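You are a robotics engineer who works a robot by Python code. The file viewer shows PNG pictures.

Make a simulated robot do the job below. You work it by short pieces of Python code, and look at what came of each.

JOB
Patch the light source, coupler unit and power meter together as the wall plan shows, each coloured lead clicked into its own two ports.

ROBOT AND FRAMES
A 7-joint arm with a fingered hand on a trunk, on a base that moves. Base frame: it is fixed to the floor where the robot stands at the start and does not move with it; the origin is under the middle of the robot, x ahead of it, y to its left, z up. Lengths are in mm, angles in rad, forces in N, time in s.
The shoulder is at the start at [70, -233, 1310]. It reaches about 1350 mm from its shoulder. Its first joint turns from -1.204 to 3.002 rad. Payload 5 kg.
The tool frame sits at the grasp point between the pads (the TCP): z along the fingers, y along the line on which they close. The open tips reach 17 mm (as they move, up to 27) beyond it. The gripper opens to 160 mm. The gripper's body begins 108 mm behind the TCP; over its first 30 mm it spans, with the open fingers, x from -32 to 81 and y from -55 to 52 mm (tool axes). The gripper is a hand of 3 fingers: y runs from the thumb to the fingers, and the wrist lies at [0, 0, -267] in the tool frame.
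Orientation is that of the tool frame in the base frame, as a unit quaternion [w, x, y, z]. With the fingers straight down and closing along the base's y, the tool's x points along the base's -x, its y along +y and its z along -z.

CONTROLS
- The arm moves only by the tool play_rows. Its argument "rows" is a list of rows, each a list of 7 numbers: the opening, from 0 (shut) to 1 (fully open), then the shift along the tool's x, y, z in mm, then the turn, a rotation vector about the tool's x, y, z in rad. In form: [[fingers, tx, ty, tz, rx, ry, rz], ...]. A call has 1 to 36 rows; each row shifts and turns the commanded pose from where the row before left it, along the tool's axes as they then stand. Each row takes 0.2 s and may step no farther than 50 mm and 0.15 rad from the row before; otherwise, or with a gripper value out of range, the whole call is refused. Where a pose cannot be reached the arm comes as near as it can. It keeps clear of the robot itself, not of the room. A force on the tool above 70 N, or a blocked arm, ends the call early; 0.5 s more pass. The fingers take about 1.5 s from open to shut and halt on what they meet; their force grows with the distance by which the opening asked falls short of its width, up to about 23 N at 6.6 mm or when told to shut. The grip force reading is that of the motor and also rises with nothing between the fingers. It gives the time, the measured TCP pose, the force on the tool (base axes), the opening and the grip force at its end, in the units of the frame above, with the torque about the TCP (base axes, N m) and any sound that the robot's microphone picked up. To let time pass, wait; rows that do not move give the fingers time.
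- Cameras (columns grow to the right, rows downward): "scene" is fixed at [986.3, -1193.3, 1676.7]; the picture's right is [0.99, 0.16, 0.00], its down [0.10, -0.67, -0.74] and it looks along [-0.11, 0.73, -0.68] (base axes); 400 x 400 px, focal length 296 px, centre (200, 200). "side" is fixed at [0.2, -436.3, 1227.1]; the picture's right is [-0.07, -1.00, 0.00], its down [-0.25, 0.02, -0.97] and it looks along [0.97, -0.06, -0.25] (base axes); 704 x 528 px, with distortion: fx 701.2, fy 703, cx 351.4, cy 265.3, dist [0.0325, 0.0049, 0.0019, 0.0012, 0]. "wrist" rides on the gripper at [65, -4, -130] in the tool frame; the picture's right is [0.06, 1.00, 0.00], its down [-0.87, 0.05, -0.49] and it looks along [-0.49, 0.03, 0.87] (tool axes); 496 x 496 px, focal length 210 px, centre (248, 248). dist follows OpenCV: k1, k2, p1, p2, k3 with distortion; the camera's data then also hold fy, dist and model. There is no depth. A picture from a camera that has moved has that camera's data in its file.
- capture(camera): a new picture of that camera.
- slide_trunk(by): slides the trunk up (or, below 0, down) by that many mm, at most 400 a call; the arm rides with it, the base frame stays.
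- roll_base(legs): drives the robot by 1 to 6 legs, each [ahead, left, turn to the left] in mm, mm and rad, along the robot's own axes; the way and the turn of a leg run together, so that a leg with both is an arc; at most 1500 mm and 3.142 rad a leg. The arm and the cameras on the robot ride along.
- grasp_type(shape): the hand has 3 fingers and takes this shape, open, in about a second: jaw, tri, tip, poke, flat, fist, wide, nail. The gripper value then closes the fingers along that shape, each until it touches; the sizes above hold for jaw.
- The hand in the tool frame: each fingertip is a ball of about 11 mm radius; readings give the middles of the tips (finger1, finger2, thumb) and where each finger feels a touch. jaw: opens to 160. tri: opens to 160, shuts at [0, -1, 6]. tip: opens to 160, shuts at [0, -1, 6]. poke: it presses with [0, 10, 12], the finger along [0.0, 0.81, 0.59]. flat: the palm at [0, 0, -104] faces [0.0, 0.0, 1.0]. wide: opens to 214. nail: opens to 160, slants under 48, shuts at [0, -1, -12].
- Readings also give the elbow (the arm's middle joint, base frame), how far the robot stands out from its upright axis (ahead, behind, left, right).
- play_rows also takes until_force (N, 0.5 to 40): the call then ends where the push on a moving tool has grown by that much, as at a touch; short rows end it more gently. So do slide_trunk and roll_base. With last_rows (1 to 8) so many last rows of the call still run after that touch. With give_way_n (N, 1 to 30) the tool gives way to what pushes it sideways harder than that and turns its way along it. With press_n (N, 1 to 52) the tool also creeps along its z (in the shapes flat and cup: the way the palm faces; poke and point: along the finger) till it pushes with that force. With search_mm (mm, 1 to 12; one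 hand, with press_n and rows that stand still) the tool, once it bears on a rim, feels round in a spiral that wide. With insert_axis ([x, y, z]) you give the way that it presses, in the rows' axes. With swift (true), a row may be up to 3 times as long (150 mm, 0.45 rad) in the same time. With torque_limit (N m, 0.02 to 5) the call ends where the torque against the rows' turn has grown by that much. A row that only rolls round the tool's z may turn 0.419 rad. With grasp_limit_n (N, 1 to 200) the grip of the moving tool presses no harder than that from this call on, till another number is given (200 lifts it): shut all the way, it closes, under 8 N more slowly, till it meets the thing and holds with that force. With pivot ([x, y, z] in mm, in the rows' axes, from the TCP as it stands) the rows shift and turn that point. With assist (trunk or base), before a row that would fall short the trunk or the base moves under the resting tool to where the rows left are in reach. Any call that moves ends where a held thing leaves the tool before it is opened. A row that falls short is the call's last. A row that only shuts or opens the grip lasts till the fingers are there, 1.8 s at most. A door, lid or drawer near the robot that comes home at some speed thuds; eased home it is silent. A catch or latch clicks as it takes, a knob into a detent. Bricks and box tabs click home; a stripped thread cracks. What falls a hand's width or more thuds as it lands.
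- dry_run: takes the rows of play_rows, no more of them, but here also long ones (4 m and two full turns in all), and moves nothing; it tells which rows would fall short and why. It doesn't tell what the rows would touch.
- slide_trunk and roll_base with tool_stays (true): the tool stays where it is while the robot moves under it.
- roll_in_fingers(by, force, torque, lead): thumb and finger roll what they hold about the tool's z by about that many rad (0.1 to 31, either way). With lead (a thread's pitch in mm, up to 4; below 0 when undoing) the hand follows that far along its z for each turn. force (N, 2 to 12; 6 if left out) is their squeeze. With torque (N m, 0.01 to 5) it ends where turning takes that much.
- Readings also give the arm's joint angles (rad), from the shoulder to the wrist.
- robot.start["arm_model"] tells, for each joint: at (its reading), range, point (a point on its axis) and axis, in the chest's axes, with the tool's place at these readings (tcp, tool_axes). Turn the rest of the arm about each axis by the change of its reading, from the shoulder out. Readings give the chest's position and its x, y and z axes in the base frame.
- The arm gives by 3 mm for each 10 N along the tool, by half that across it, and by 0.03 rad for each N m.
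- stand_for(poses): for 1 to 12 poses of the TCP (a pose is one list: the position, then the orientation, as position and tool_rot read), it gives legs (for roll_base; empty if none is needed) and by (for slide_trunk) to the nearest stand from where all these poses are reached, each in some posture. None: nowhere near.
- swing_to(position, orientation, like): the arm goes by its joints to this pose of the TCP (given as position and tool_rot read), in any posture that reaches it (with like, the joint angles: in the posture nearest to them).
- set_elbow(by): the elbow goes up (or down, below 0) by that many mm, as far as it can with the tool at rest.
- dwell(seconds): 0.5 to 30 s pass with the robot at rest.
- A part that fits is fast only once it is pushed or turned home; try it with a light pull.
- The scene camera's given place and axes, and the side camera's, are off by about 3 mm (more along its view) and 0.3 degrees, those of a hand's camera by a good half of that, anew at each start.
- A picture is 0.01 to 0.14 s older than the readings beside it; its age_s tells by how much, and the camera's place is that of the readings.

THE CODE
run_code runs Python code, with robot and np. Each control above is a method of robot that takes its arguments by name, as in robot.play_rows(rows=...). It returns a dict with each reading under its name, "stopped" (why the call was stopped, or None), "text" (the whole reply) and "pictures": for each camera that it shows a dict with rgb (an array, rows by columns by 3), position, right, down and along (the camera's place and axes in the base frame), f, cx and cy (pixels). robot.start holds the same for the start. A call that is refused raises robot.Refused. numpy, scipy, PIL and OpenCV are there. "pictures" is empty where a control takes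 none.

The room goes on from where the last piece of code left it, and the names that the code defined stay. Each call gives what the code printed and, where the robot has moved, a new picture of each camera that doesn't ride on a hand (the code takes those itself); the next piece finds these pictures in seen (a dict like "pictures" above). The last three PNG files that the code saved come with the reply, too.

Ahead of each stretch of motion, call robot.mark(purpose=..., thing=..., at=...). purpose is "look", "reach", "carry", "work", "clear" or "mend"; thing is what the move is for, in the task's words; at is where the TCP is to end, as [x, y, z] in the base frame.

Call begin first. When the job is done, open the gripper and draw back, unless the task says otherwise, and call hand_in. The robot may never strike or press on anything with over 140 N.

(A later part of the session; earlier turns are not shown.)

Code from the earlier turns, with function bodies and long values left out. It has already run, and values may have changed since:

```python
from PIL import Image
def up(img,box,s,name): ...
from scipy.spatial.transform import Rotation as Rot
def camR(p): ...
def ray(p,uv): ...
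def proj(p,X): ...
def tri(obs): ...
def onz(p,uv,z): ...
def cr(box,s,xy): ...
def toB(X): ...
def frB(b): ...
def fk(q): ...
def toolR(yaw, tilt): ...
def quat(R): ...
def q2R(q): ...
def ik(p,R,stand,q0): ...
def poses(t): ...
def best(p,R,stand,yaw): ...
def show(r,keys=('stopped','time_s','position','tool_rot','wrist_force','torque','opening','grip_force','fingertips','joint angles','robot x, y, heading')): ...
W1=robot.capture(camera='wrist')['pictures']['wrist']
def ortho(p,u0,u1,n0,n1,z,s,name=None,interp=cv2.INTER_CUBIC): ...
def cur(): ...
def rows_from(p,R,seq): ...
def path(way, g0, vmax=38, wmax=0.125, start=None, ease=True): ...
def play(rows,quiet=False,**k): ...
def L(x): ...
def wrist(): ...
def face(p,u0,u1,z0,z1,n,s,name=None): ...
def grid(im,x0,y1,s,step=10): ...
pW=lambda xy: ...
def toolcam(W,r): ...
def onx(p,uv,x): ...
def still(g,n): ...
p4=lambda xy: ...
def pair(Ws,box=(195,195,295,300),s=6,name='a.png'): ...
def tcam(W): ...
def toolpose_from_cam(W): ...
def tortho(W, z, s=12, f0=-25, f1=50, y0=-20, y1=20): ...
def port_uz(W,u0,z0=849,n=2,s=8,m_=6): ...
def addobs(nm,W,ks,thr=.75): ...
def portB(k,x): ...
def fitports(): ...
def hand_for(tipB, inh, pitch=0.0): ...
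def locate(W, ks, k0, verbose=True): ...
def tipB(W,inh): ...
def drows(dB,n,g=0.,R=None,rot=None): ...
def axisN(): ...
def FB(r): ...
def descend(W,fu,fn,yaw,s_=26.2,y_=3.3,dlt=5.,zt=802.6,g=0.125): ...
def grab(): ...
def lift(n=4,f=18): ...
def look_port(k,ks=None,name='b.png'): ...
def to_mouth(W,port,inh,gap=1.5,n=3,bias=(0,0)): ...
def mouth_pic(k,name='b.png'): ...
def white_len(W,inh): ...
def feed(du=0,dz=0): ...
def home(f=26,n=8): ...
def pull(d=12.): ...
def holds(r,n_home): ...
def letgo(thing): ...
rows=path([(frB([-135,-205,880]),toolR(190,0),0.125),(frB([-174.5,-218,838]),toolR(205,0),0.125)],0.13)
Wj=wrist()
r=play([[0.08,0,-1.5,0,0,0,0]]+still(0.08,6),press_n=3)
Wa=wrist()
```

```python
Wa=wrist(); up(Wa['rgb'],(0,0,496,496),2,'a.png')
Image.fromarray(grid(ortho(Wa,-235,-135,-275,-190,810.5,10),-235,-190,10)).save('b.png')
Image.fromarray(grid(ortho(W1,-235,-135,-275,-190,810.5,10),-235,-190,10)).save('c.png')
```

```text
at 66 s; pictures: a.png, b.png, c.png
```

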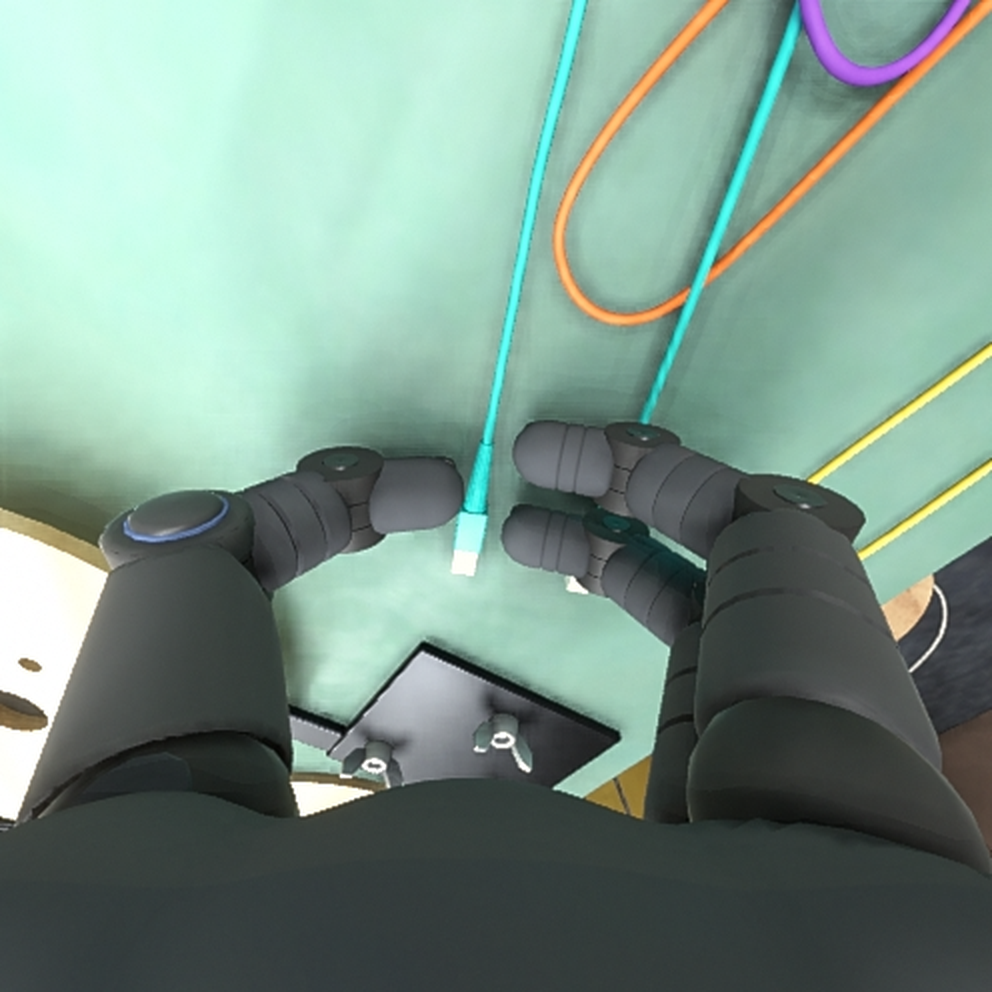

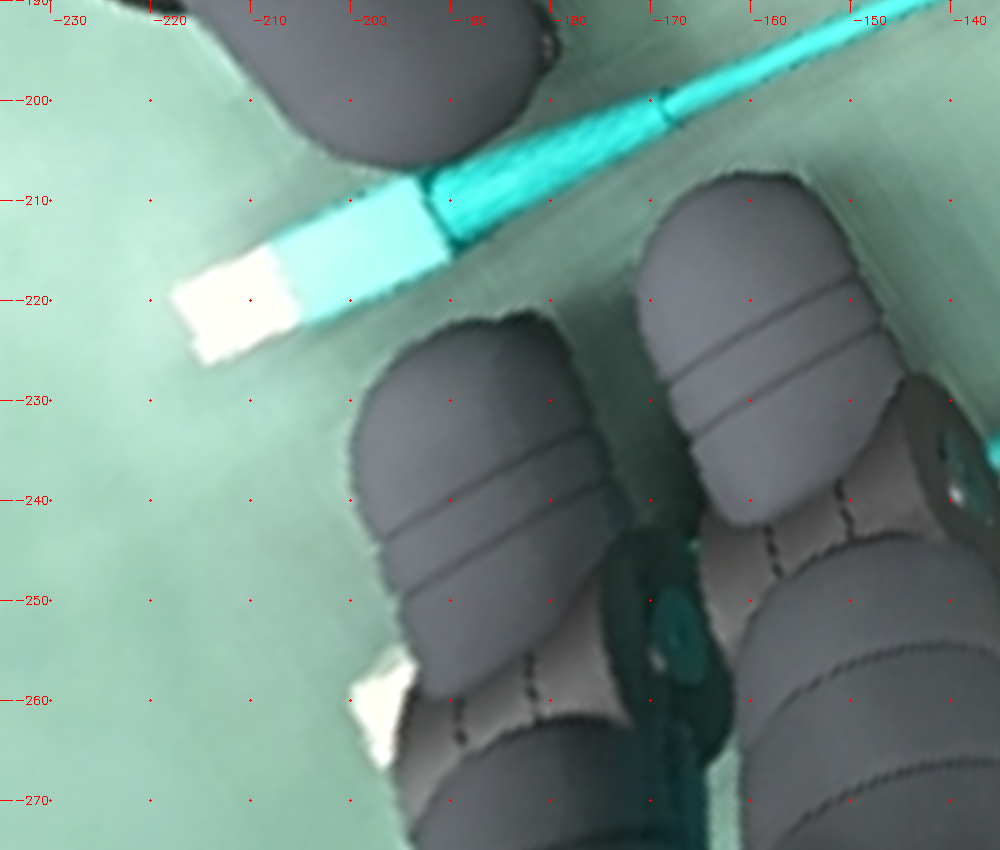

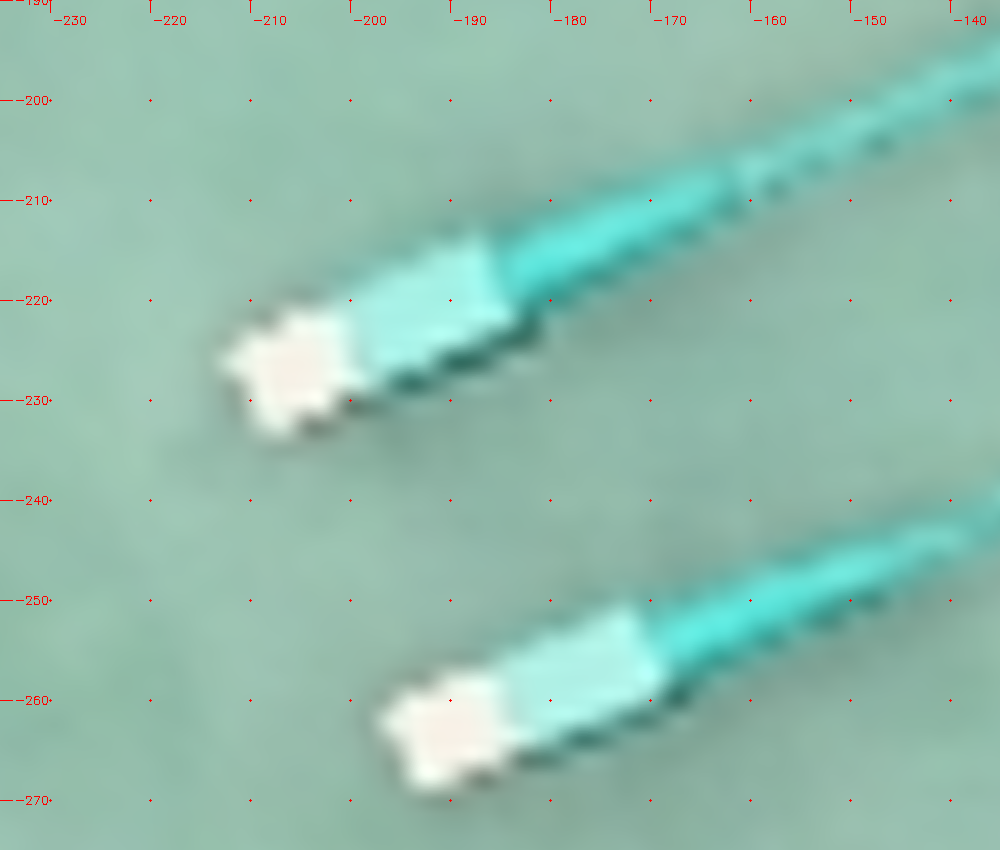

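```python
RHO=-0.07
r=play([[0.08,0,-2.3,0,RHO,0,0]]+still(0.08,5),press_n=3); FB(r)
Wa=wrist(); Image.fromarray(tortho(Wa,-10.6,14)).save('a.png'); print(toB(toolpose_from_cam(Wa)[0]))
```

```text
stopped None | time_s 67.4 | position [840.7, -332.7, 799.4] | tool_rot [0.033, 0.989, -0.146, -0.007] | wrist_force [-0.4, 1.1, 4.3] | torque [0.09, -0.03, 0.0] | opening 13.3 | grip_force 0.0 | fingertips [[15.1, 17.2, -11.9], [-14.7, 17.4, -12.3], [-0.3, -18.0, -13.9]] | joint angles [0.941, 1.337, -1.419, 1.957, -1.257, -0.304, -1.606] | robot x, y, heading [101.3, -216.9, 0.672] | 
  bench [-181.22 -209.47  799.4 ]
  F bench mean [-0.28  0.44  2.4 ] now [-1.09  0.43  4.3 ] T [0.08 0.05 0.  ] touch [None, None, [0.5, -18.8, -2.0]] | heard: None
[-183.17 -209.17  798.3 ]
at 67 s; pictures: scene, side, a.png
```

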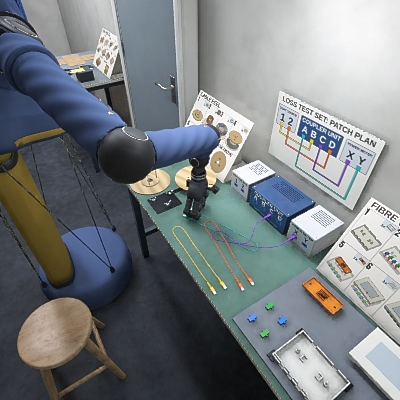

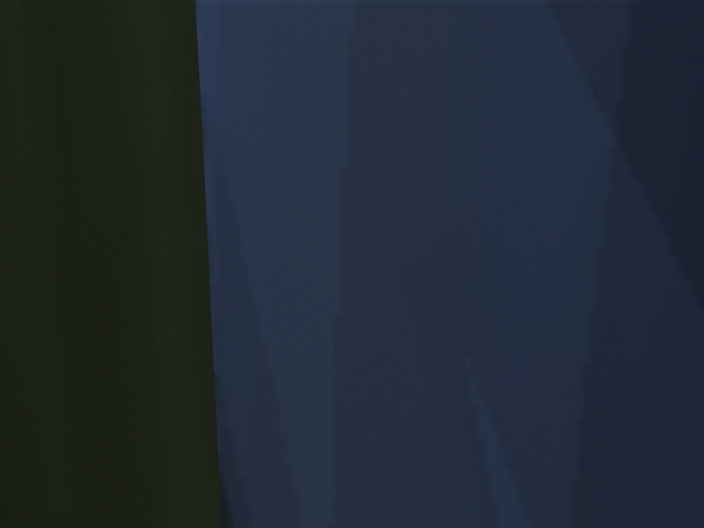

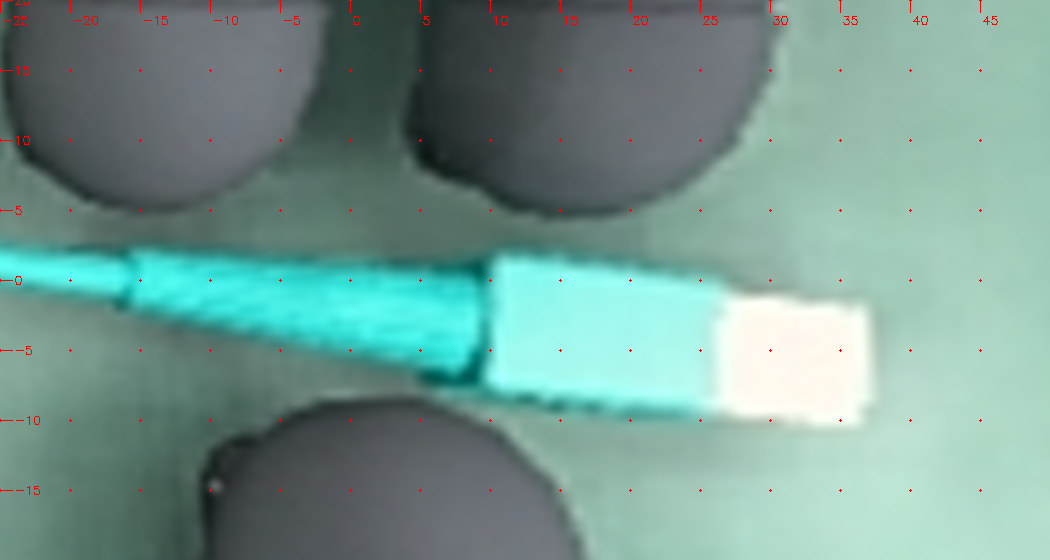

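```python
r=grab(); Wb=wrist()
robot.mark(purpose='carry',thing='teal lead, first plug, to port Y',at=L(frB([195,-38,843])))
r=lift(4,23)
Wc=wrist(); Image.fromarray(np.vstack([tortho(Wb,-10.6,14),tortho(Wc,-10.6,14)])).save('a.png')
```

```text
stopped None | time_s 68.6 | position [840.6, -333.0, 799.3] | tool_rot [0.033, 0.989, -0.147, -0.006] | wrist_force [1.2, 0.3, 1.6] | torque [0.05, 0.0, -0.02] | opening 1.8 | grip_force 5.2 | fingertips [[14.7, 10.4, -12.5], [-15.5, 10.1, -12.1], [-0.3, -12.7, -13.8]] | joint angles [0.941, 1.335, -1.419, 1.958, -1.258, -0.305, -1.602] | robot x, y, heading [101.3, -216.9, 0.67] | 
  bench [-181.06 -209.74  799.3 ]
  F bench mean [0.09 1.22 2.85] now [0.57 1.1  1.6 ] T [ 0.03  0.04 -0.02] touch [[14.1, 1.7, -4.0], [-14.8, 1.4, -10.1], [-3.1, -8.3, -4.2]] | heard: None
stopped None | time_s 70.1 | position [841.8, -332.1, 830.9] | tool_rot [0.033, 0.989, -0.147, -0.006] | wrist_force [0.5, 0.0, -0.9] | torque [0.02, -0.01, 0.0] | opening 0.0 | grip_force 20.1 | fingertips [[14.7, 9.0, -11.9], [-15.2, 10.4, -11.2], [0.2, -11.8, -13.4]] | joint angles [0.97, 1.354, -1.391, 1.993, -1.316, -0.281, -1.576] | robot x, y, heading [101.3, -216.9, 0.67] | 
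  bench [-180.95 -208.24  830.9 ]
  F bench mean [ 0.33  0.37 -0.9 ] now [ 0.33  0.37 -0.9 ] T [0.02 0.01 0.  ] touch [[13.7, 2.3, -2.8], [-13.1, 1.8, -6.2], [-4.2, -4.0, -4.2]] | heard: None
at 70 s; pictures: scene, side, a.png
```

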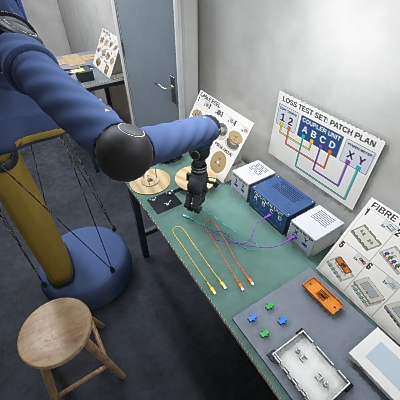

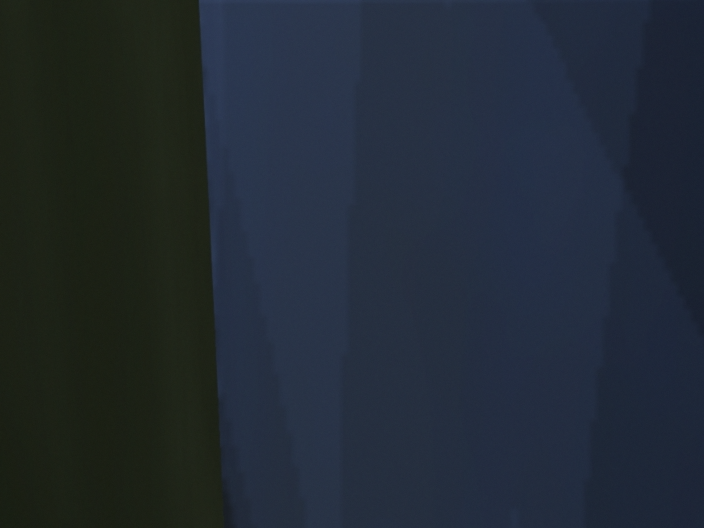

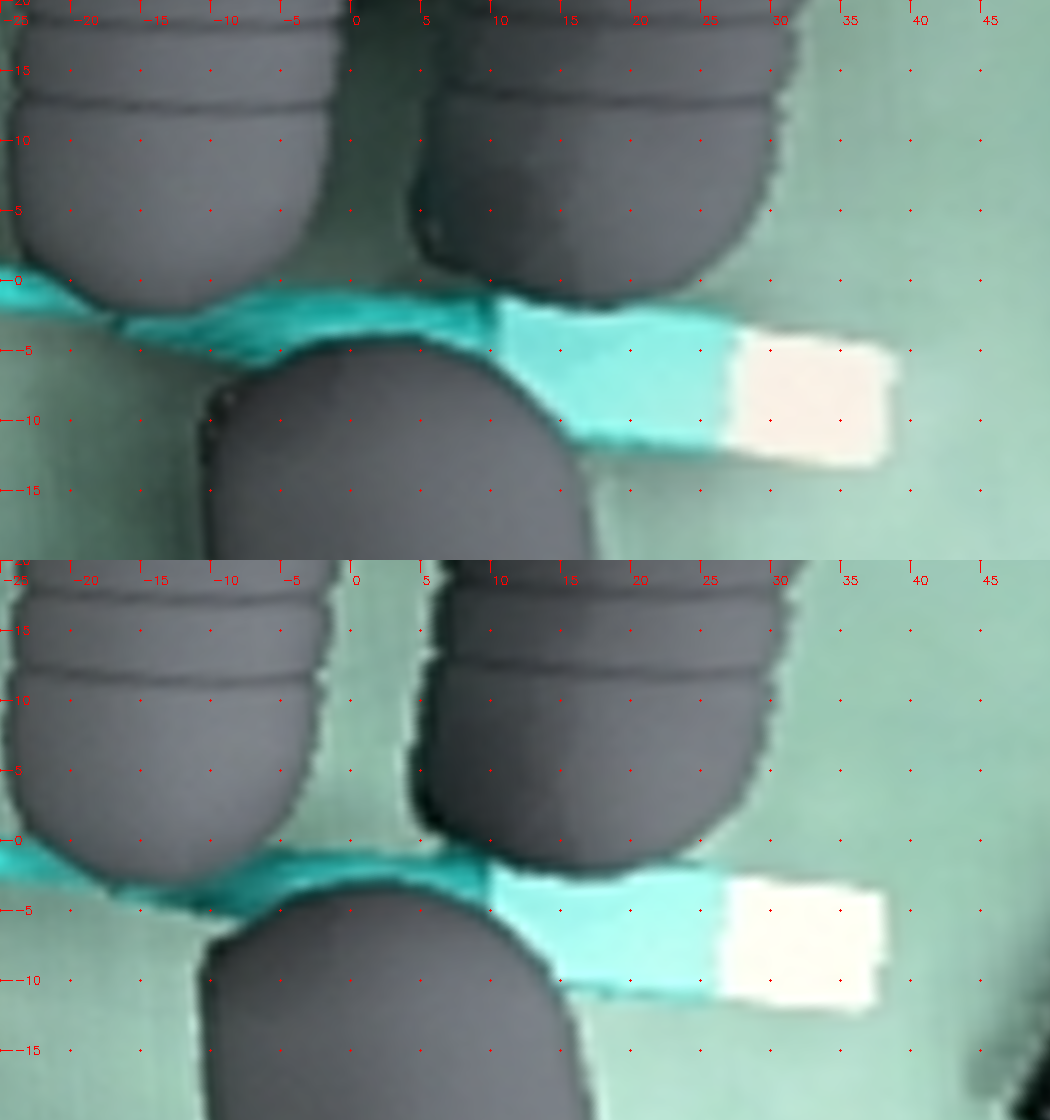

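```python
def gripR(yaw,rho): return toolR(yaw,0)@Rot.from_rotvec([rho,0,0]).as_matrix()
def hand_for(tipB_,inh):
    R=gripR(90+inh[3],inh[4] if len(inh)>4 else 0)
    return frB(tipB_)-R@np.array([-inh[0],inh[1],inh[2]]),R
inh=(38.4,-8.0,-6.0,5.3,RHO)
p,R=hand_for([199.2,2.5-15,848.4],inh); print(toB(p))
rows=path([(frB([-130,-175,895]),gripR(170,RHO),0),(frB([10,-130,925]),gripR(125,RHO),0),(frB([150,-105,895]),gripR(100,RHO),0),(frB([192,-80,853]),gripR(95.3,RHO),0),(p,R,0)],0,vmax=30,wmax=.12)
print(len(rows),robot.dry_run(rows=rows)['text'])
r=play(rows); FB(r)
Wd=look_port('Y'); up(Wd['rgb'],(0,0,496,496),2,'a.png')
```

```text
[194.38 -51.51 842.97]
22 every row is in reach
fingertips at the last pose, as now bent (base frame): [[1190.0, -515.0, 856.0], [1210.0, -492.0, 856.0], [1216.0, -518.0, 856.0]]
stopped None | time_s 75.2 | position [1208.1, -509.4, 843.1] | tool_rot [-0.013, -0.396, 0.918, 0.029] | wrist_force [0.7, 0.1, 1.2] | torque [0.01, 0.0, 0.0] | opening 0.0 | grip_force 22.7 | fingertips [[15.2, 8.2, -11.3], [-15.2, 10.4, -11.2], [0.2, -11.8, -13.4]] | joint angles [1.206, 1.134, -1.475, 0.749, -1.326, 0.117, -0.532] | robot x, y, heading [101.3, -216.9, 0.67] | 
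  bench [194.32 -50.81 843.1 ]
  F bench mean [0.39 0.59 1.2 ] now [0.39 0.59 1.2 ] T [0.01 0.01 0.  ] touch [[13.9, 0.6, -3.0], [-12.6, 1.8, -5.8], [-5.1, -4.6, -4.8]] | heard: None
port at n=2.5 [199.05 847.5    0.95]
tip (array([198.4 , -12.57, 848.14]), array([90.06, -0.51]))
at 75 s; pictures: scene, side, b.png, a.png
```

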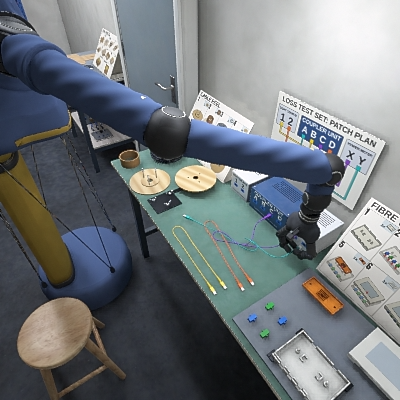

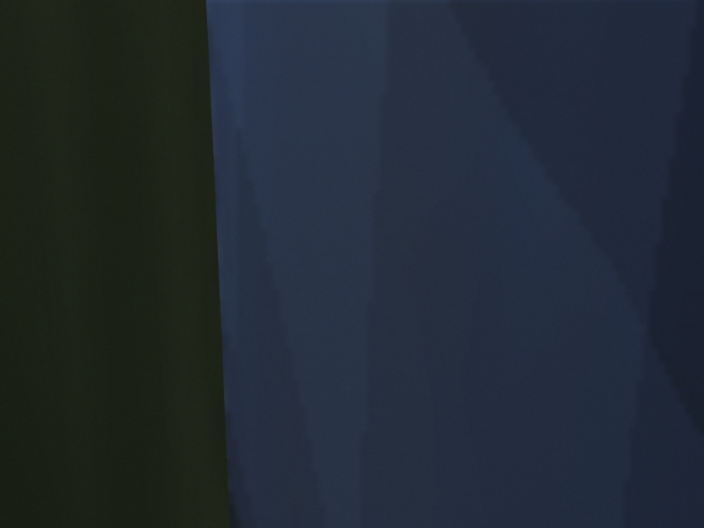

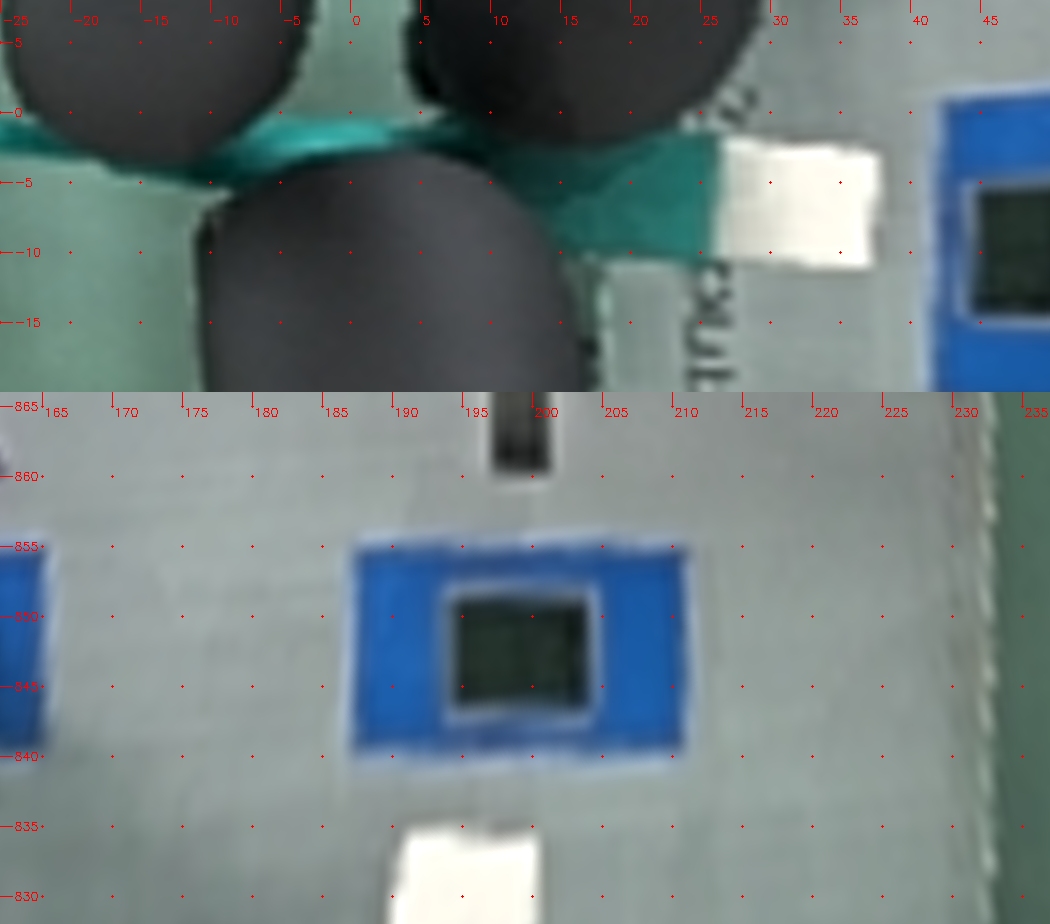

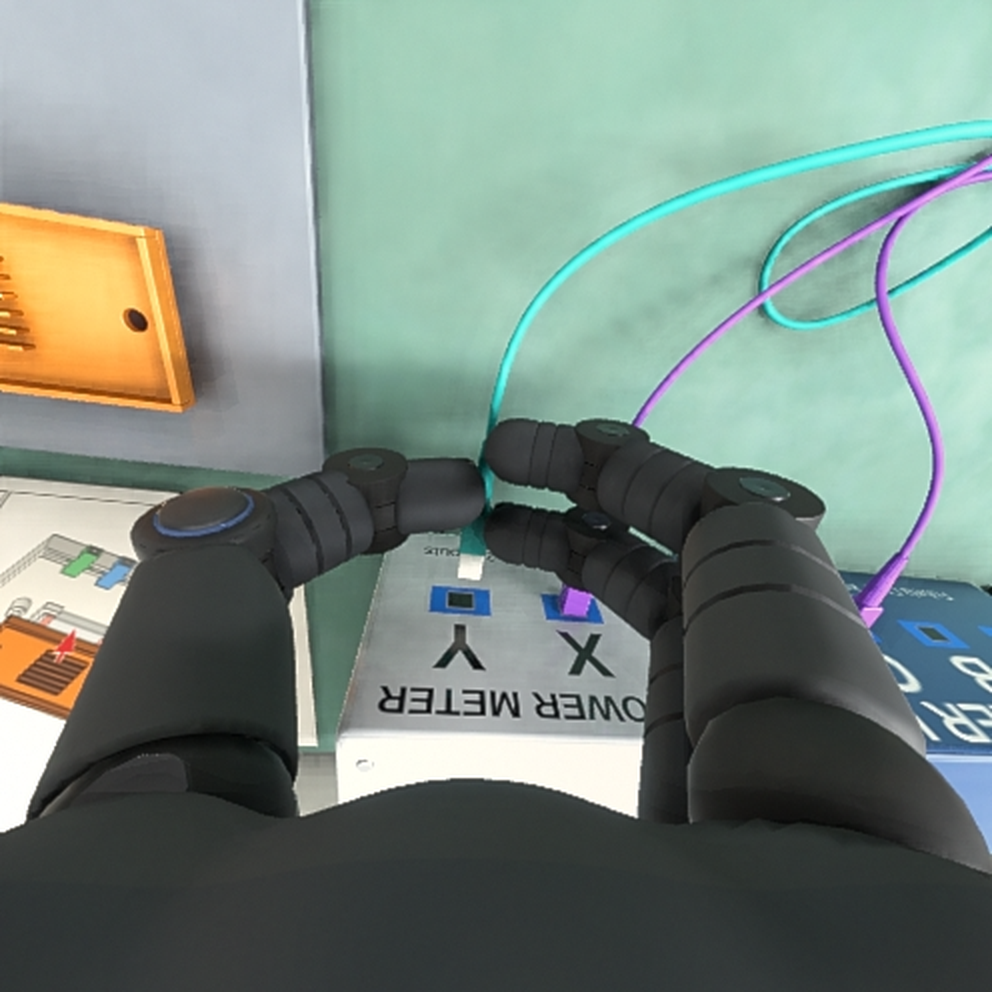

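```python
inh=(38.3,-7.2,-6.0,4.8,RHO)
r=to_mouth(Wd,(199.05,2.2,847.85),inh,bias=(0.3,0))
We=mouth_pic('Y')
```

```text
move [ 1.32 13.5  -0.4 ] turn [ 0.42  0.18 -0.55]
stopped None | time_s 78.0 | position [1218.4, -501.5, 842.9] | tool_rot [-0.011, -0.392, 0.919, 0.034] | wrist_force [-0.4, 1.1, 0.3] | torque [-0.01, 0.02, 0.03] | opening 0.0 | grip_force 23.2 | fingertips [[15.2, 8.2, -11.3], [-15.2, 10.4, -11.2], [0.2, -11.8, -13.4]] | joint angles [1.232, 1.1, -1.522, 0.688, -1.319, 0.155, -0.543] | robot x, y, heading [101.3, -216.9, 0.672] | 
  bench [195.21 -37.86 842.9 ]
  F bench mean [-1.09  0.43  0.3 ] now [-1.09  0.43  0.3 ] T [-0.02  0.01  0.03] touch [[13.9, 0.6, -2.9], [-12.5, 2.3, -5.7], [-4.0, -3.5, -4.5]] | heard: None
tip (array([198.66,   0.97, 849.02]), array([90.02, -0.19]))
at 78 s; pictures: scene, side, b.png
```

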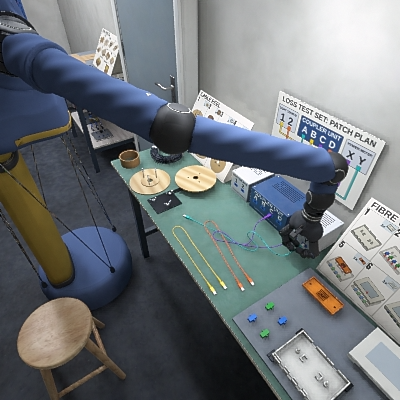

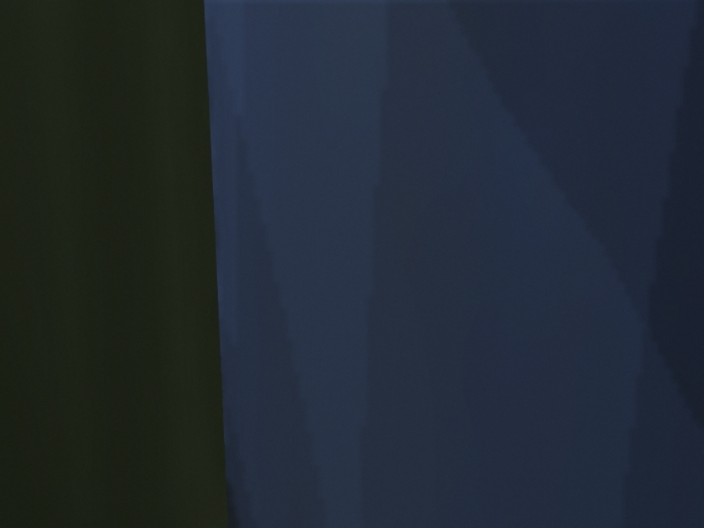

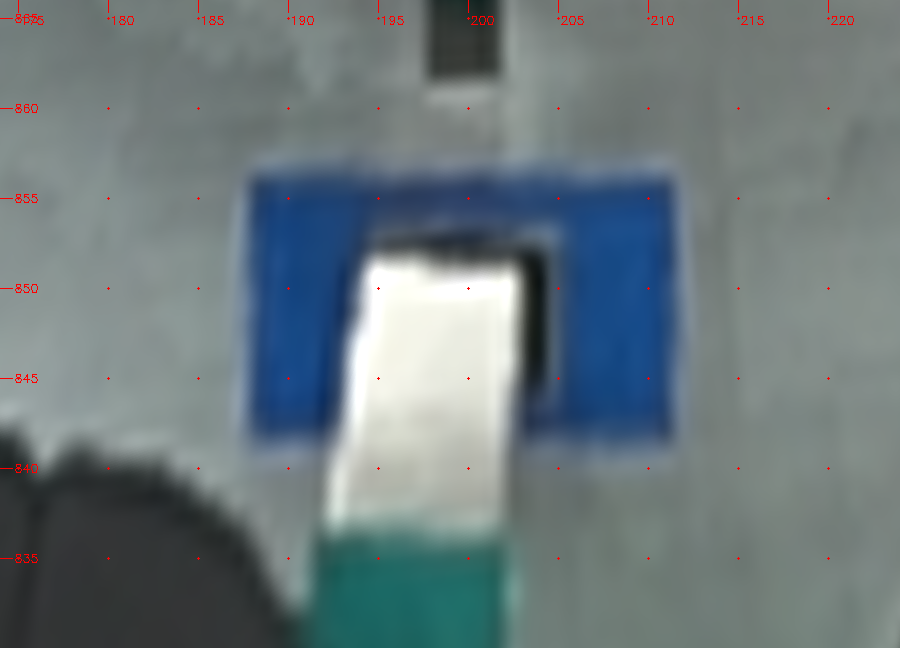

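```python
print(white_len(We,inh))
robot.mark(purpose='work',thing='teal lead, first plug, into port Y',at=L(frB([196,-24,843])))
Wf=feed(0.8,0.0)
if white_len(Wf,inh)[0]<9.0:
    r=home()
Wg=wrist(); pair([Wf,Wg],box=(195,205,315,325),s=6)
```

```text
(np.float64(10.4), np.float64(248.33333333333334), np.float64(27.1000000000001), np.float64(37.40000000000025))
stopped stopped in row 5: the force on the tool changed by as much as was asked; the commanded pose now lies on the row's line, as far along as the tool got | time_s 79.8 | position [1220.3, -500.7, 842.5] | tool_rot [-0.014, -0.39, 0.92, 0.034] | wrist_force [-1.9, -2.6, -1.1] | torque [-0.03, 0.0, -0.04] | opening 0.0 | grip_force 23.3 | fingertips [[15.2, 8.2, -11.3], [-15.2, 10.4, -11.2], [0.2, -11.8, -13.4]] | joint angles [1.237, 1.084, -1.527, 0.658, -1.325, 0.161, -0.553] | robot x, y, heading [101.3, -216.9, 0.672] | 
  bench [195.87 -35.91 842.5 ]
  F bench mean [ 0.69 -3.14 -1.1 ] now [ 0.69 -3.14 -1.1 ] T [-0.02 -0.02 -0.04] touch [[13.6, 1.0, -2.5], [-13.0, 2.7, -5.8], [-3.9, -3.9, -4.1]] | heard: None
white (np.float64(9.3), np.float64(188.0), np.float64(27.0000000000001), np.float64(36.20000000000023))
at 80 s; pictures: scene, side, a.png
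```

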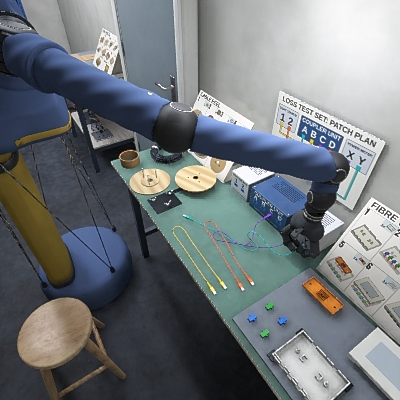

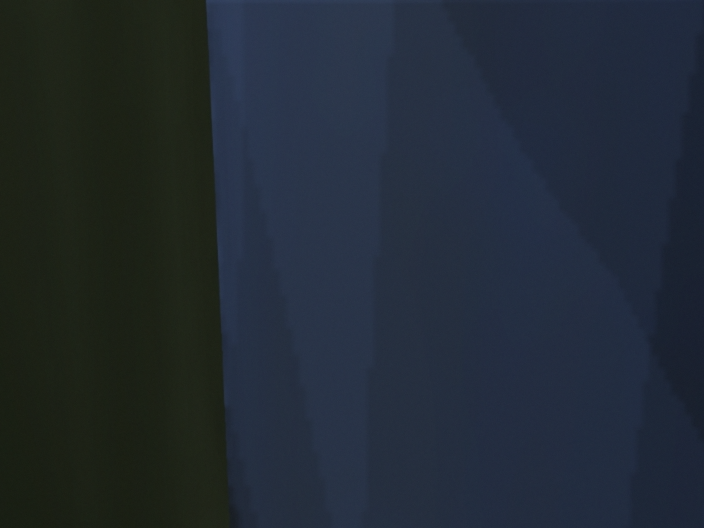

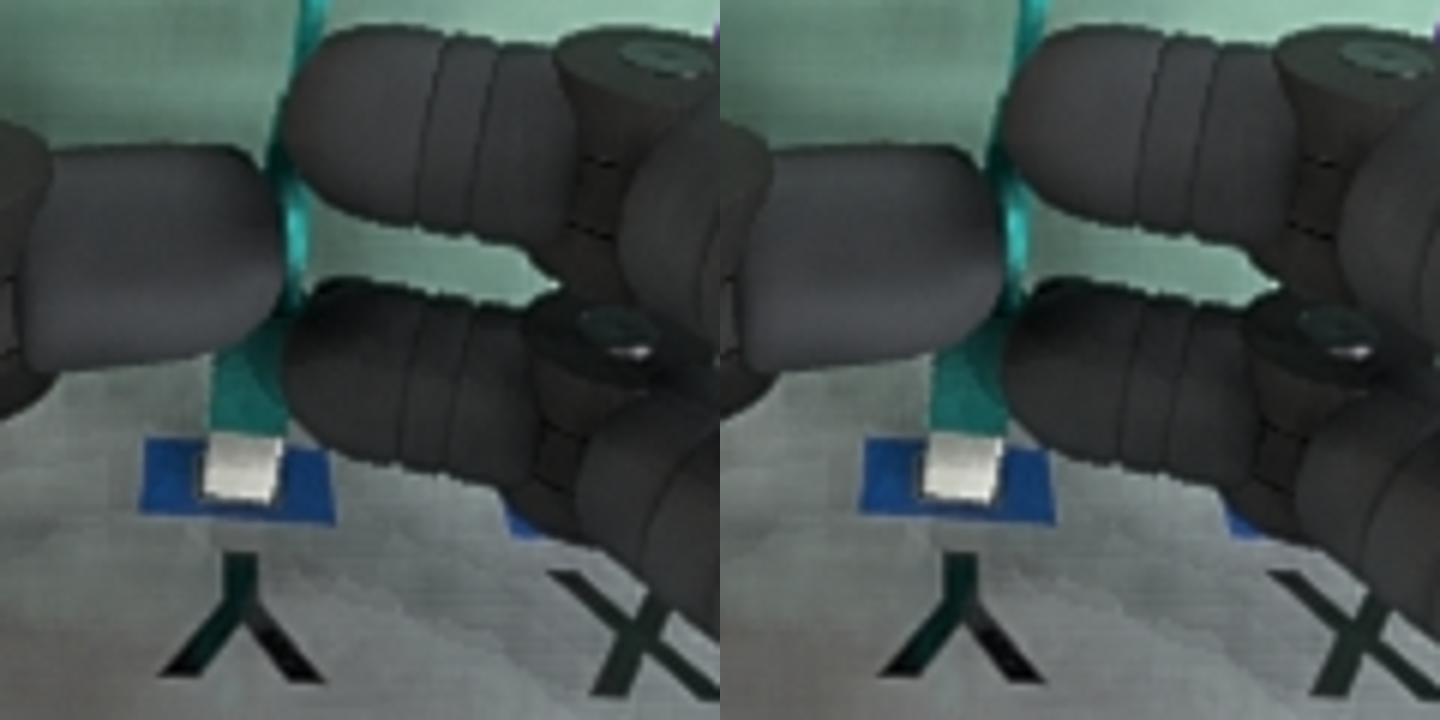

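```python
piv=[-inh[0],inh[1],inh[2]]
ax=np.array(axisN()); rv=-ax*0.035   # +x of the tool points backward; this lowers the finger side
rows=[[0,0,0,0.2]+L(rv/2)]*2+still(0,3)
r=play(rows,press_n=15,insert_axis=axisN(),pivot=piv); FB(r)
Wg=wrist(); print(white_len(Wg,inh)); pair([Wf,Wg],box=(195,205,315,325),s=6)
```

```text
stopped None | time_s 81.0 | position [1224.0, -497.2, 842.8] | tool_rot [-0.01, -0.393, 0.919, 0.018] | wrist_force [-8.4, -8.6, -0.6] | torque [-0.02, 0.0, 0.01] | opening 0.0 | grip_force 23.4 | fingertips [[15.2, 8.2, -11.3], [-15.2, 10.4, -11.2], [0.2, -11.8, -13.4]] | joint angles [1.239, 1.087, -1.527, 0.688, -1.311, 0.122, -0.531] | robot x, y, heading [101.3, -216.9, 0.67] | 
  bench [195.69 -30.82 842.8 ]
  F bench mean [ 0.14 -9.74 -0.71] now [  0.89 -11.99  -0.6 ] T [-0.01 -0.01  0.01] touch [[14.0, 1.0, -3.0], [-12.9, 2.5, -6.4], [-3.9, -4.3, -3.2]] | heard: None
(np.float64(5.9), np.float64(122.0), np.float64(26.40000000000009), np.float64(32.20000000000017))
at 81 s; pictures: scene, side, a.png
```

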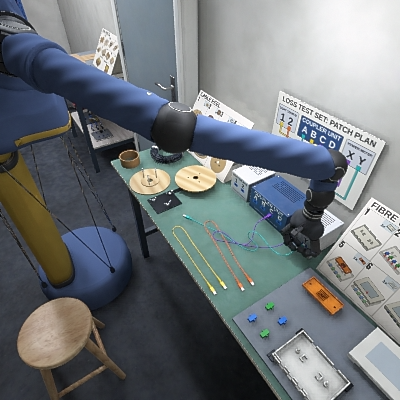

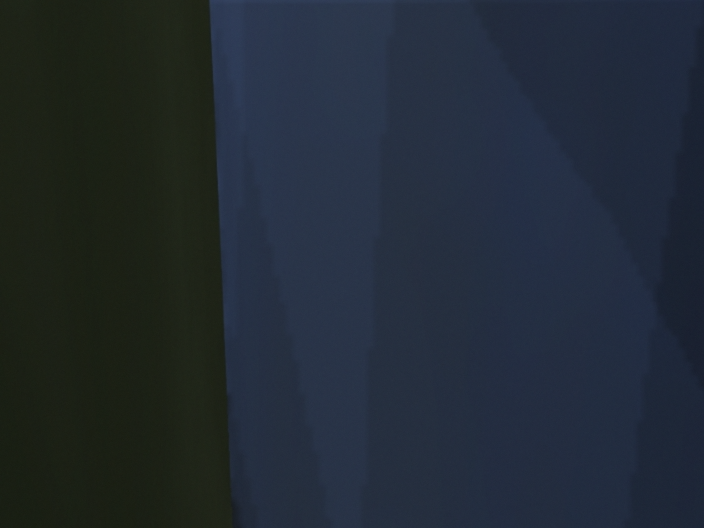

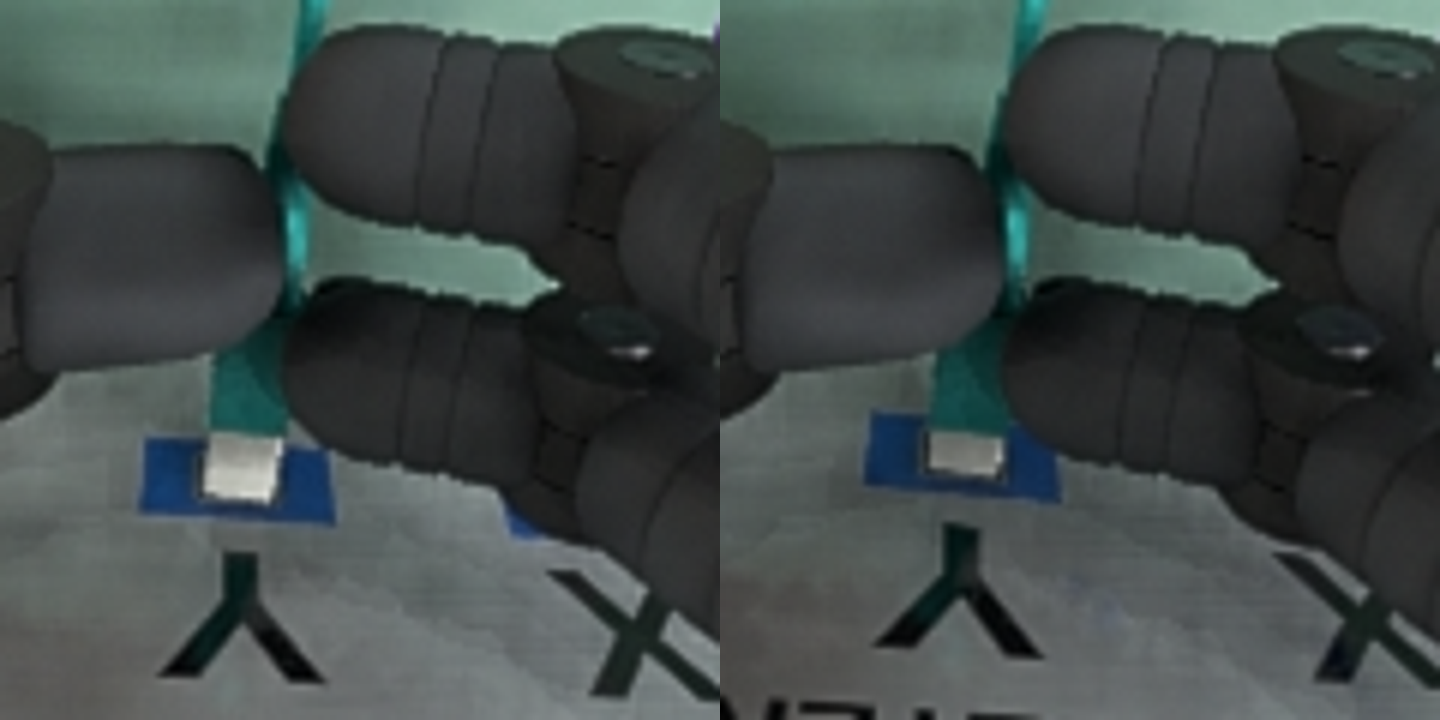

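```python
r=home(26,7); Wg=wrist(); nh=toB(cur()[0])[1]; Wh=Wg
if r.get('heard'):
    r,Wh=pull(); print('holds',holds(r,nh))
pair([Wg,Wh],box=(195,205,315,325),s=6)
```

```text
stopped None | time_s 82.7 | position [1229.1, -493.3, 842.9] | tool_rot [-0.011, -0.392, 0.92, 0.019] | wrist_force [-18.7, -15.7, 2.8] | torque [0.08, -0.01, -0.02] | opening 0.0 | grip_force 23.0 | fingertips [[14.7, 8.2, -10.9], [-15.2, 10.4, -11.2], [0.2, -11.8, -13.4]] | joint angles [1.246, 1.056, -1.538, 0.627, -1.316, 0.134, -0.555] | robot x, y, heading [101.2, -217.0, 0.67] | 
  bench [196.14 -24.41 842.9 ]
  F bench mean [ -0.54 -18.86   2.32] now [ -0.6  -24.41   2.8 ] T [ 0.06  0.05 -0.02] touch [[12.9, 1.1, -2.5], [-13.2, 3.1, -6.8], [-3.7, -4.6, -3.7]] | heard: snap
stopped None | time_s 84.0 | position [1228.8, -492.8, 843.9] | tool_rot [-0.008, -0.391, 0.92, 0.019] | wrist_force [4.7, -0.2, 0.4] | torque [-0.02, 0.04, -0.11] | opening 0.0 | grip_force 22.7 | fingertips [[14.7, 8.2, -10.9], [-15.2, 10.4, -11.2], [0.2, -11.8, -13.4]] | joint angles [1.243, 1.079, -1.525, 0.672, -1.312, 0.122, -0.532] | robot x, y, heading [101.4, -216.9, 0.672] | 
  bench [195.57 -24.31 843.9 ]
  F bench mean [3.94 1.85 1.3 ] now [3.26 3.39 0.4 ] T [-0.04  0.01 -0.11] touch [[14.4, 1.0, -2.8], [-13.1, 2.9, -5.9], [-4.0, -5.4, -4.5]] | heard: None
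holds True
at 84 s; pictures: scene, side, a.png
```

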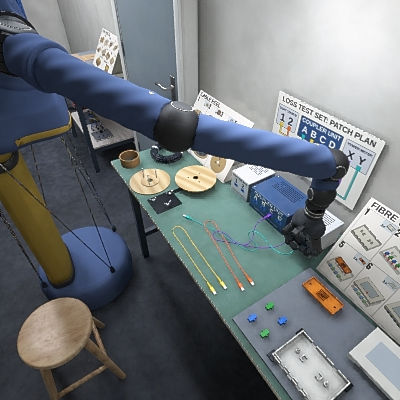

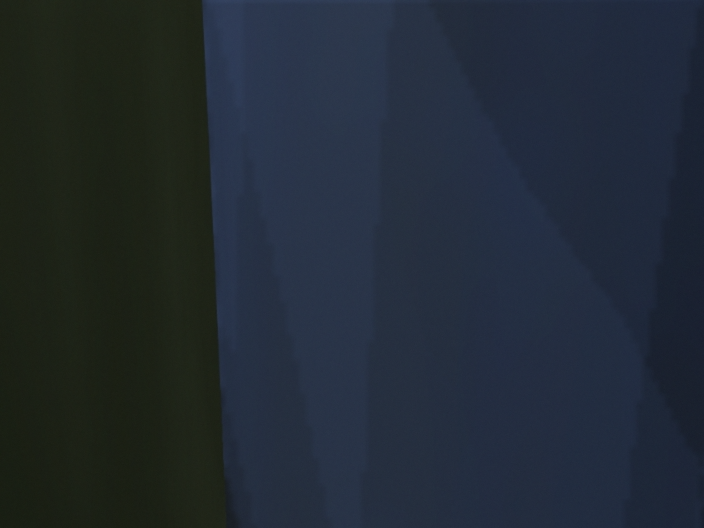

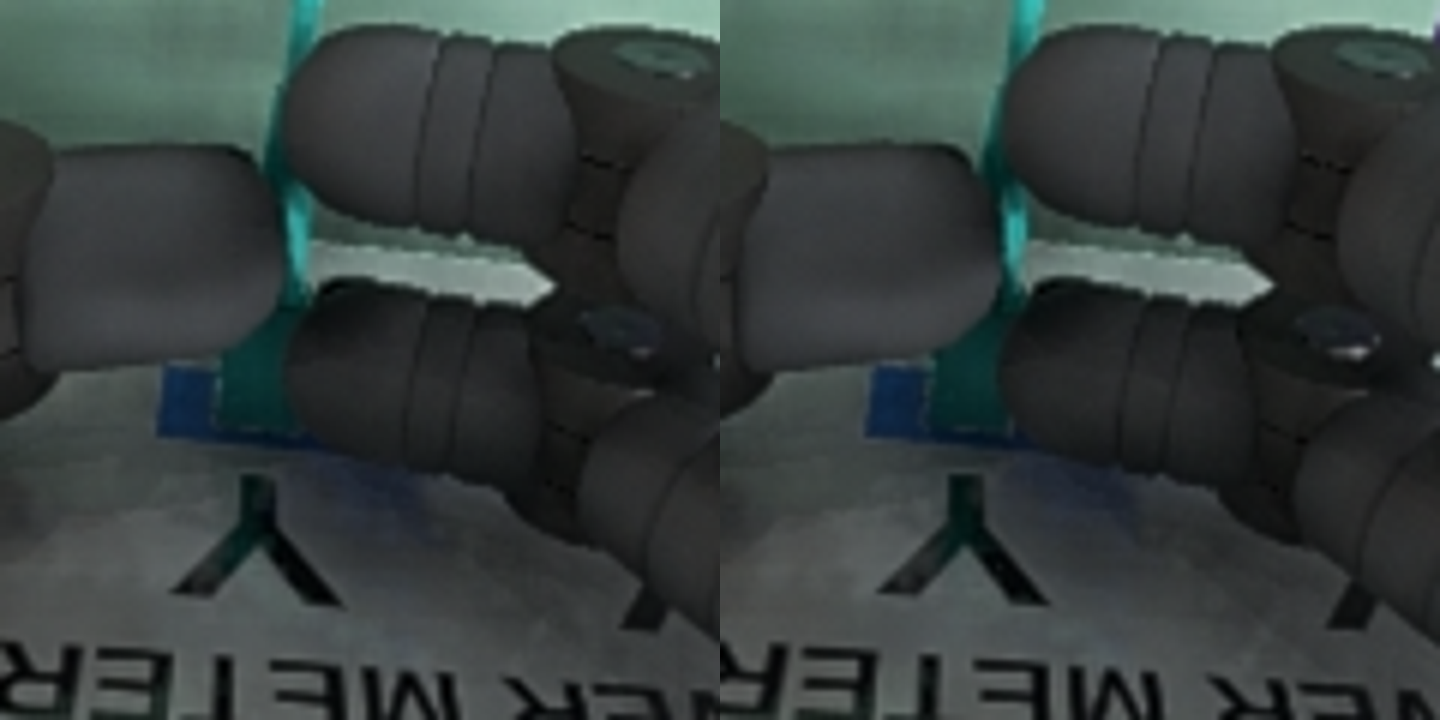

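```python
def letgo(thing,du=0.):
    p=toB(cur()[0]); robot.mark(purpose='clear',thing=thing,at=L(frB(p+[0,-10,28])))
    r=play(drows([du,0,0.3],1,0.03)+[[0.065,0,0,0,0,0,0]]+drows([0,-1,5],1,0.065)+drows([0,-3,10],1,0.075)+drows([0,-6,14],1,0.09),quiet=True); FB(r); return r
r=letgo('teal lead, first plug',1.5)
Wk=wrist(); up(Wk['rgb'],(130,190,370,330),4,'c.png')
robot.mark(purpose='reach',thing='teal lead, second plug',at=L(frB([-162,-250,799])))
rows=path([(frB([130,-95,925]),toolR(108,0),0.11),(frB([-40,-190,920]),toolR(160,0),0.11),(frB([-145,-242,868]),toolR(200,0),0.11),(frB([-162.3,-249.6,836]),toolR(208,0),0.11)],0.09,vmax=42)
print(len(rows),robot.dry_run(rows=rows)['text']); r=play(rows)
Wj=wrist(); up(Wj['rgb'],(0,0,496,496),2,'a.png')
Image.fromarray(grid(ortho(Wj,-220,-120,-285,-220,810.5,10),-220,-220,10)).save('b.png')
```

```text
F bench mean [ 0.41  0.31 -0.6 ] now [ 0.41  0.31 -0.6 ] T [0.01 0.01 0.01] touch None | heard: None
18 every row is in reach
fingertips at the last pose, as now bent (base frame): [[833.0, -395.0, 845.0], [805.0, -383.0, 845.0], [832.0, -355.0, 847.0]]
stopped None | time_s 91.4 | position [825.6, -372.0, 834.1] | tool_rot [0.001, 0.984, -0.18, -0.001] | wrist_force [0.5, 1.1, 0.2] | torque [-0.04, -0.03, 0.01] | opening 16.8 | grip_force 0.0 | fingertips [[14.7, 18.9, -11.9], [-15.0, 18.6, -12.4], [-0.4, -21.3, -12.8]] | joint angles [1.122, 1.475, -1.623, 2.056, -1.143, -0.269, -1.581] | robot x, y, heading [101.3, -216.9, 0.67] | 
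  bench [-161.74 -246.79  834.1 ]
at 91 s; pictures: scene, side, c.png, a.png, b.png
```

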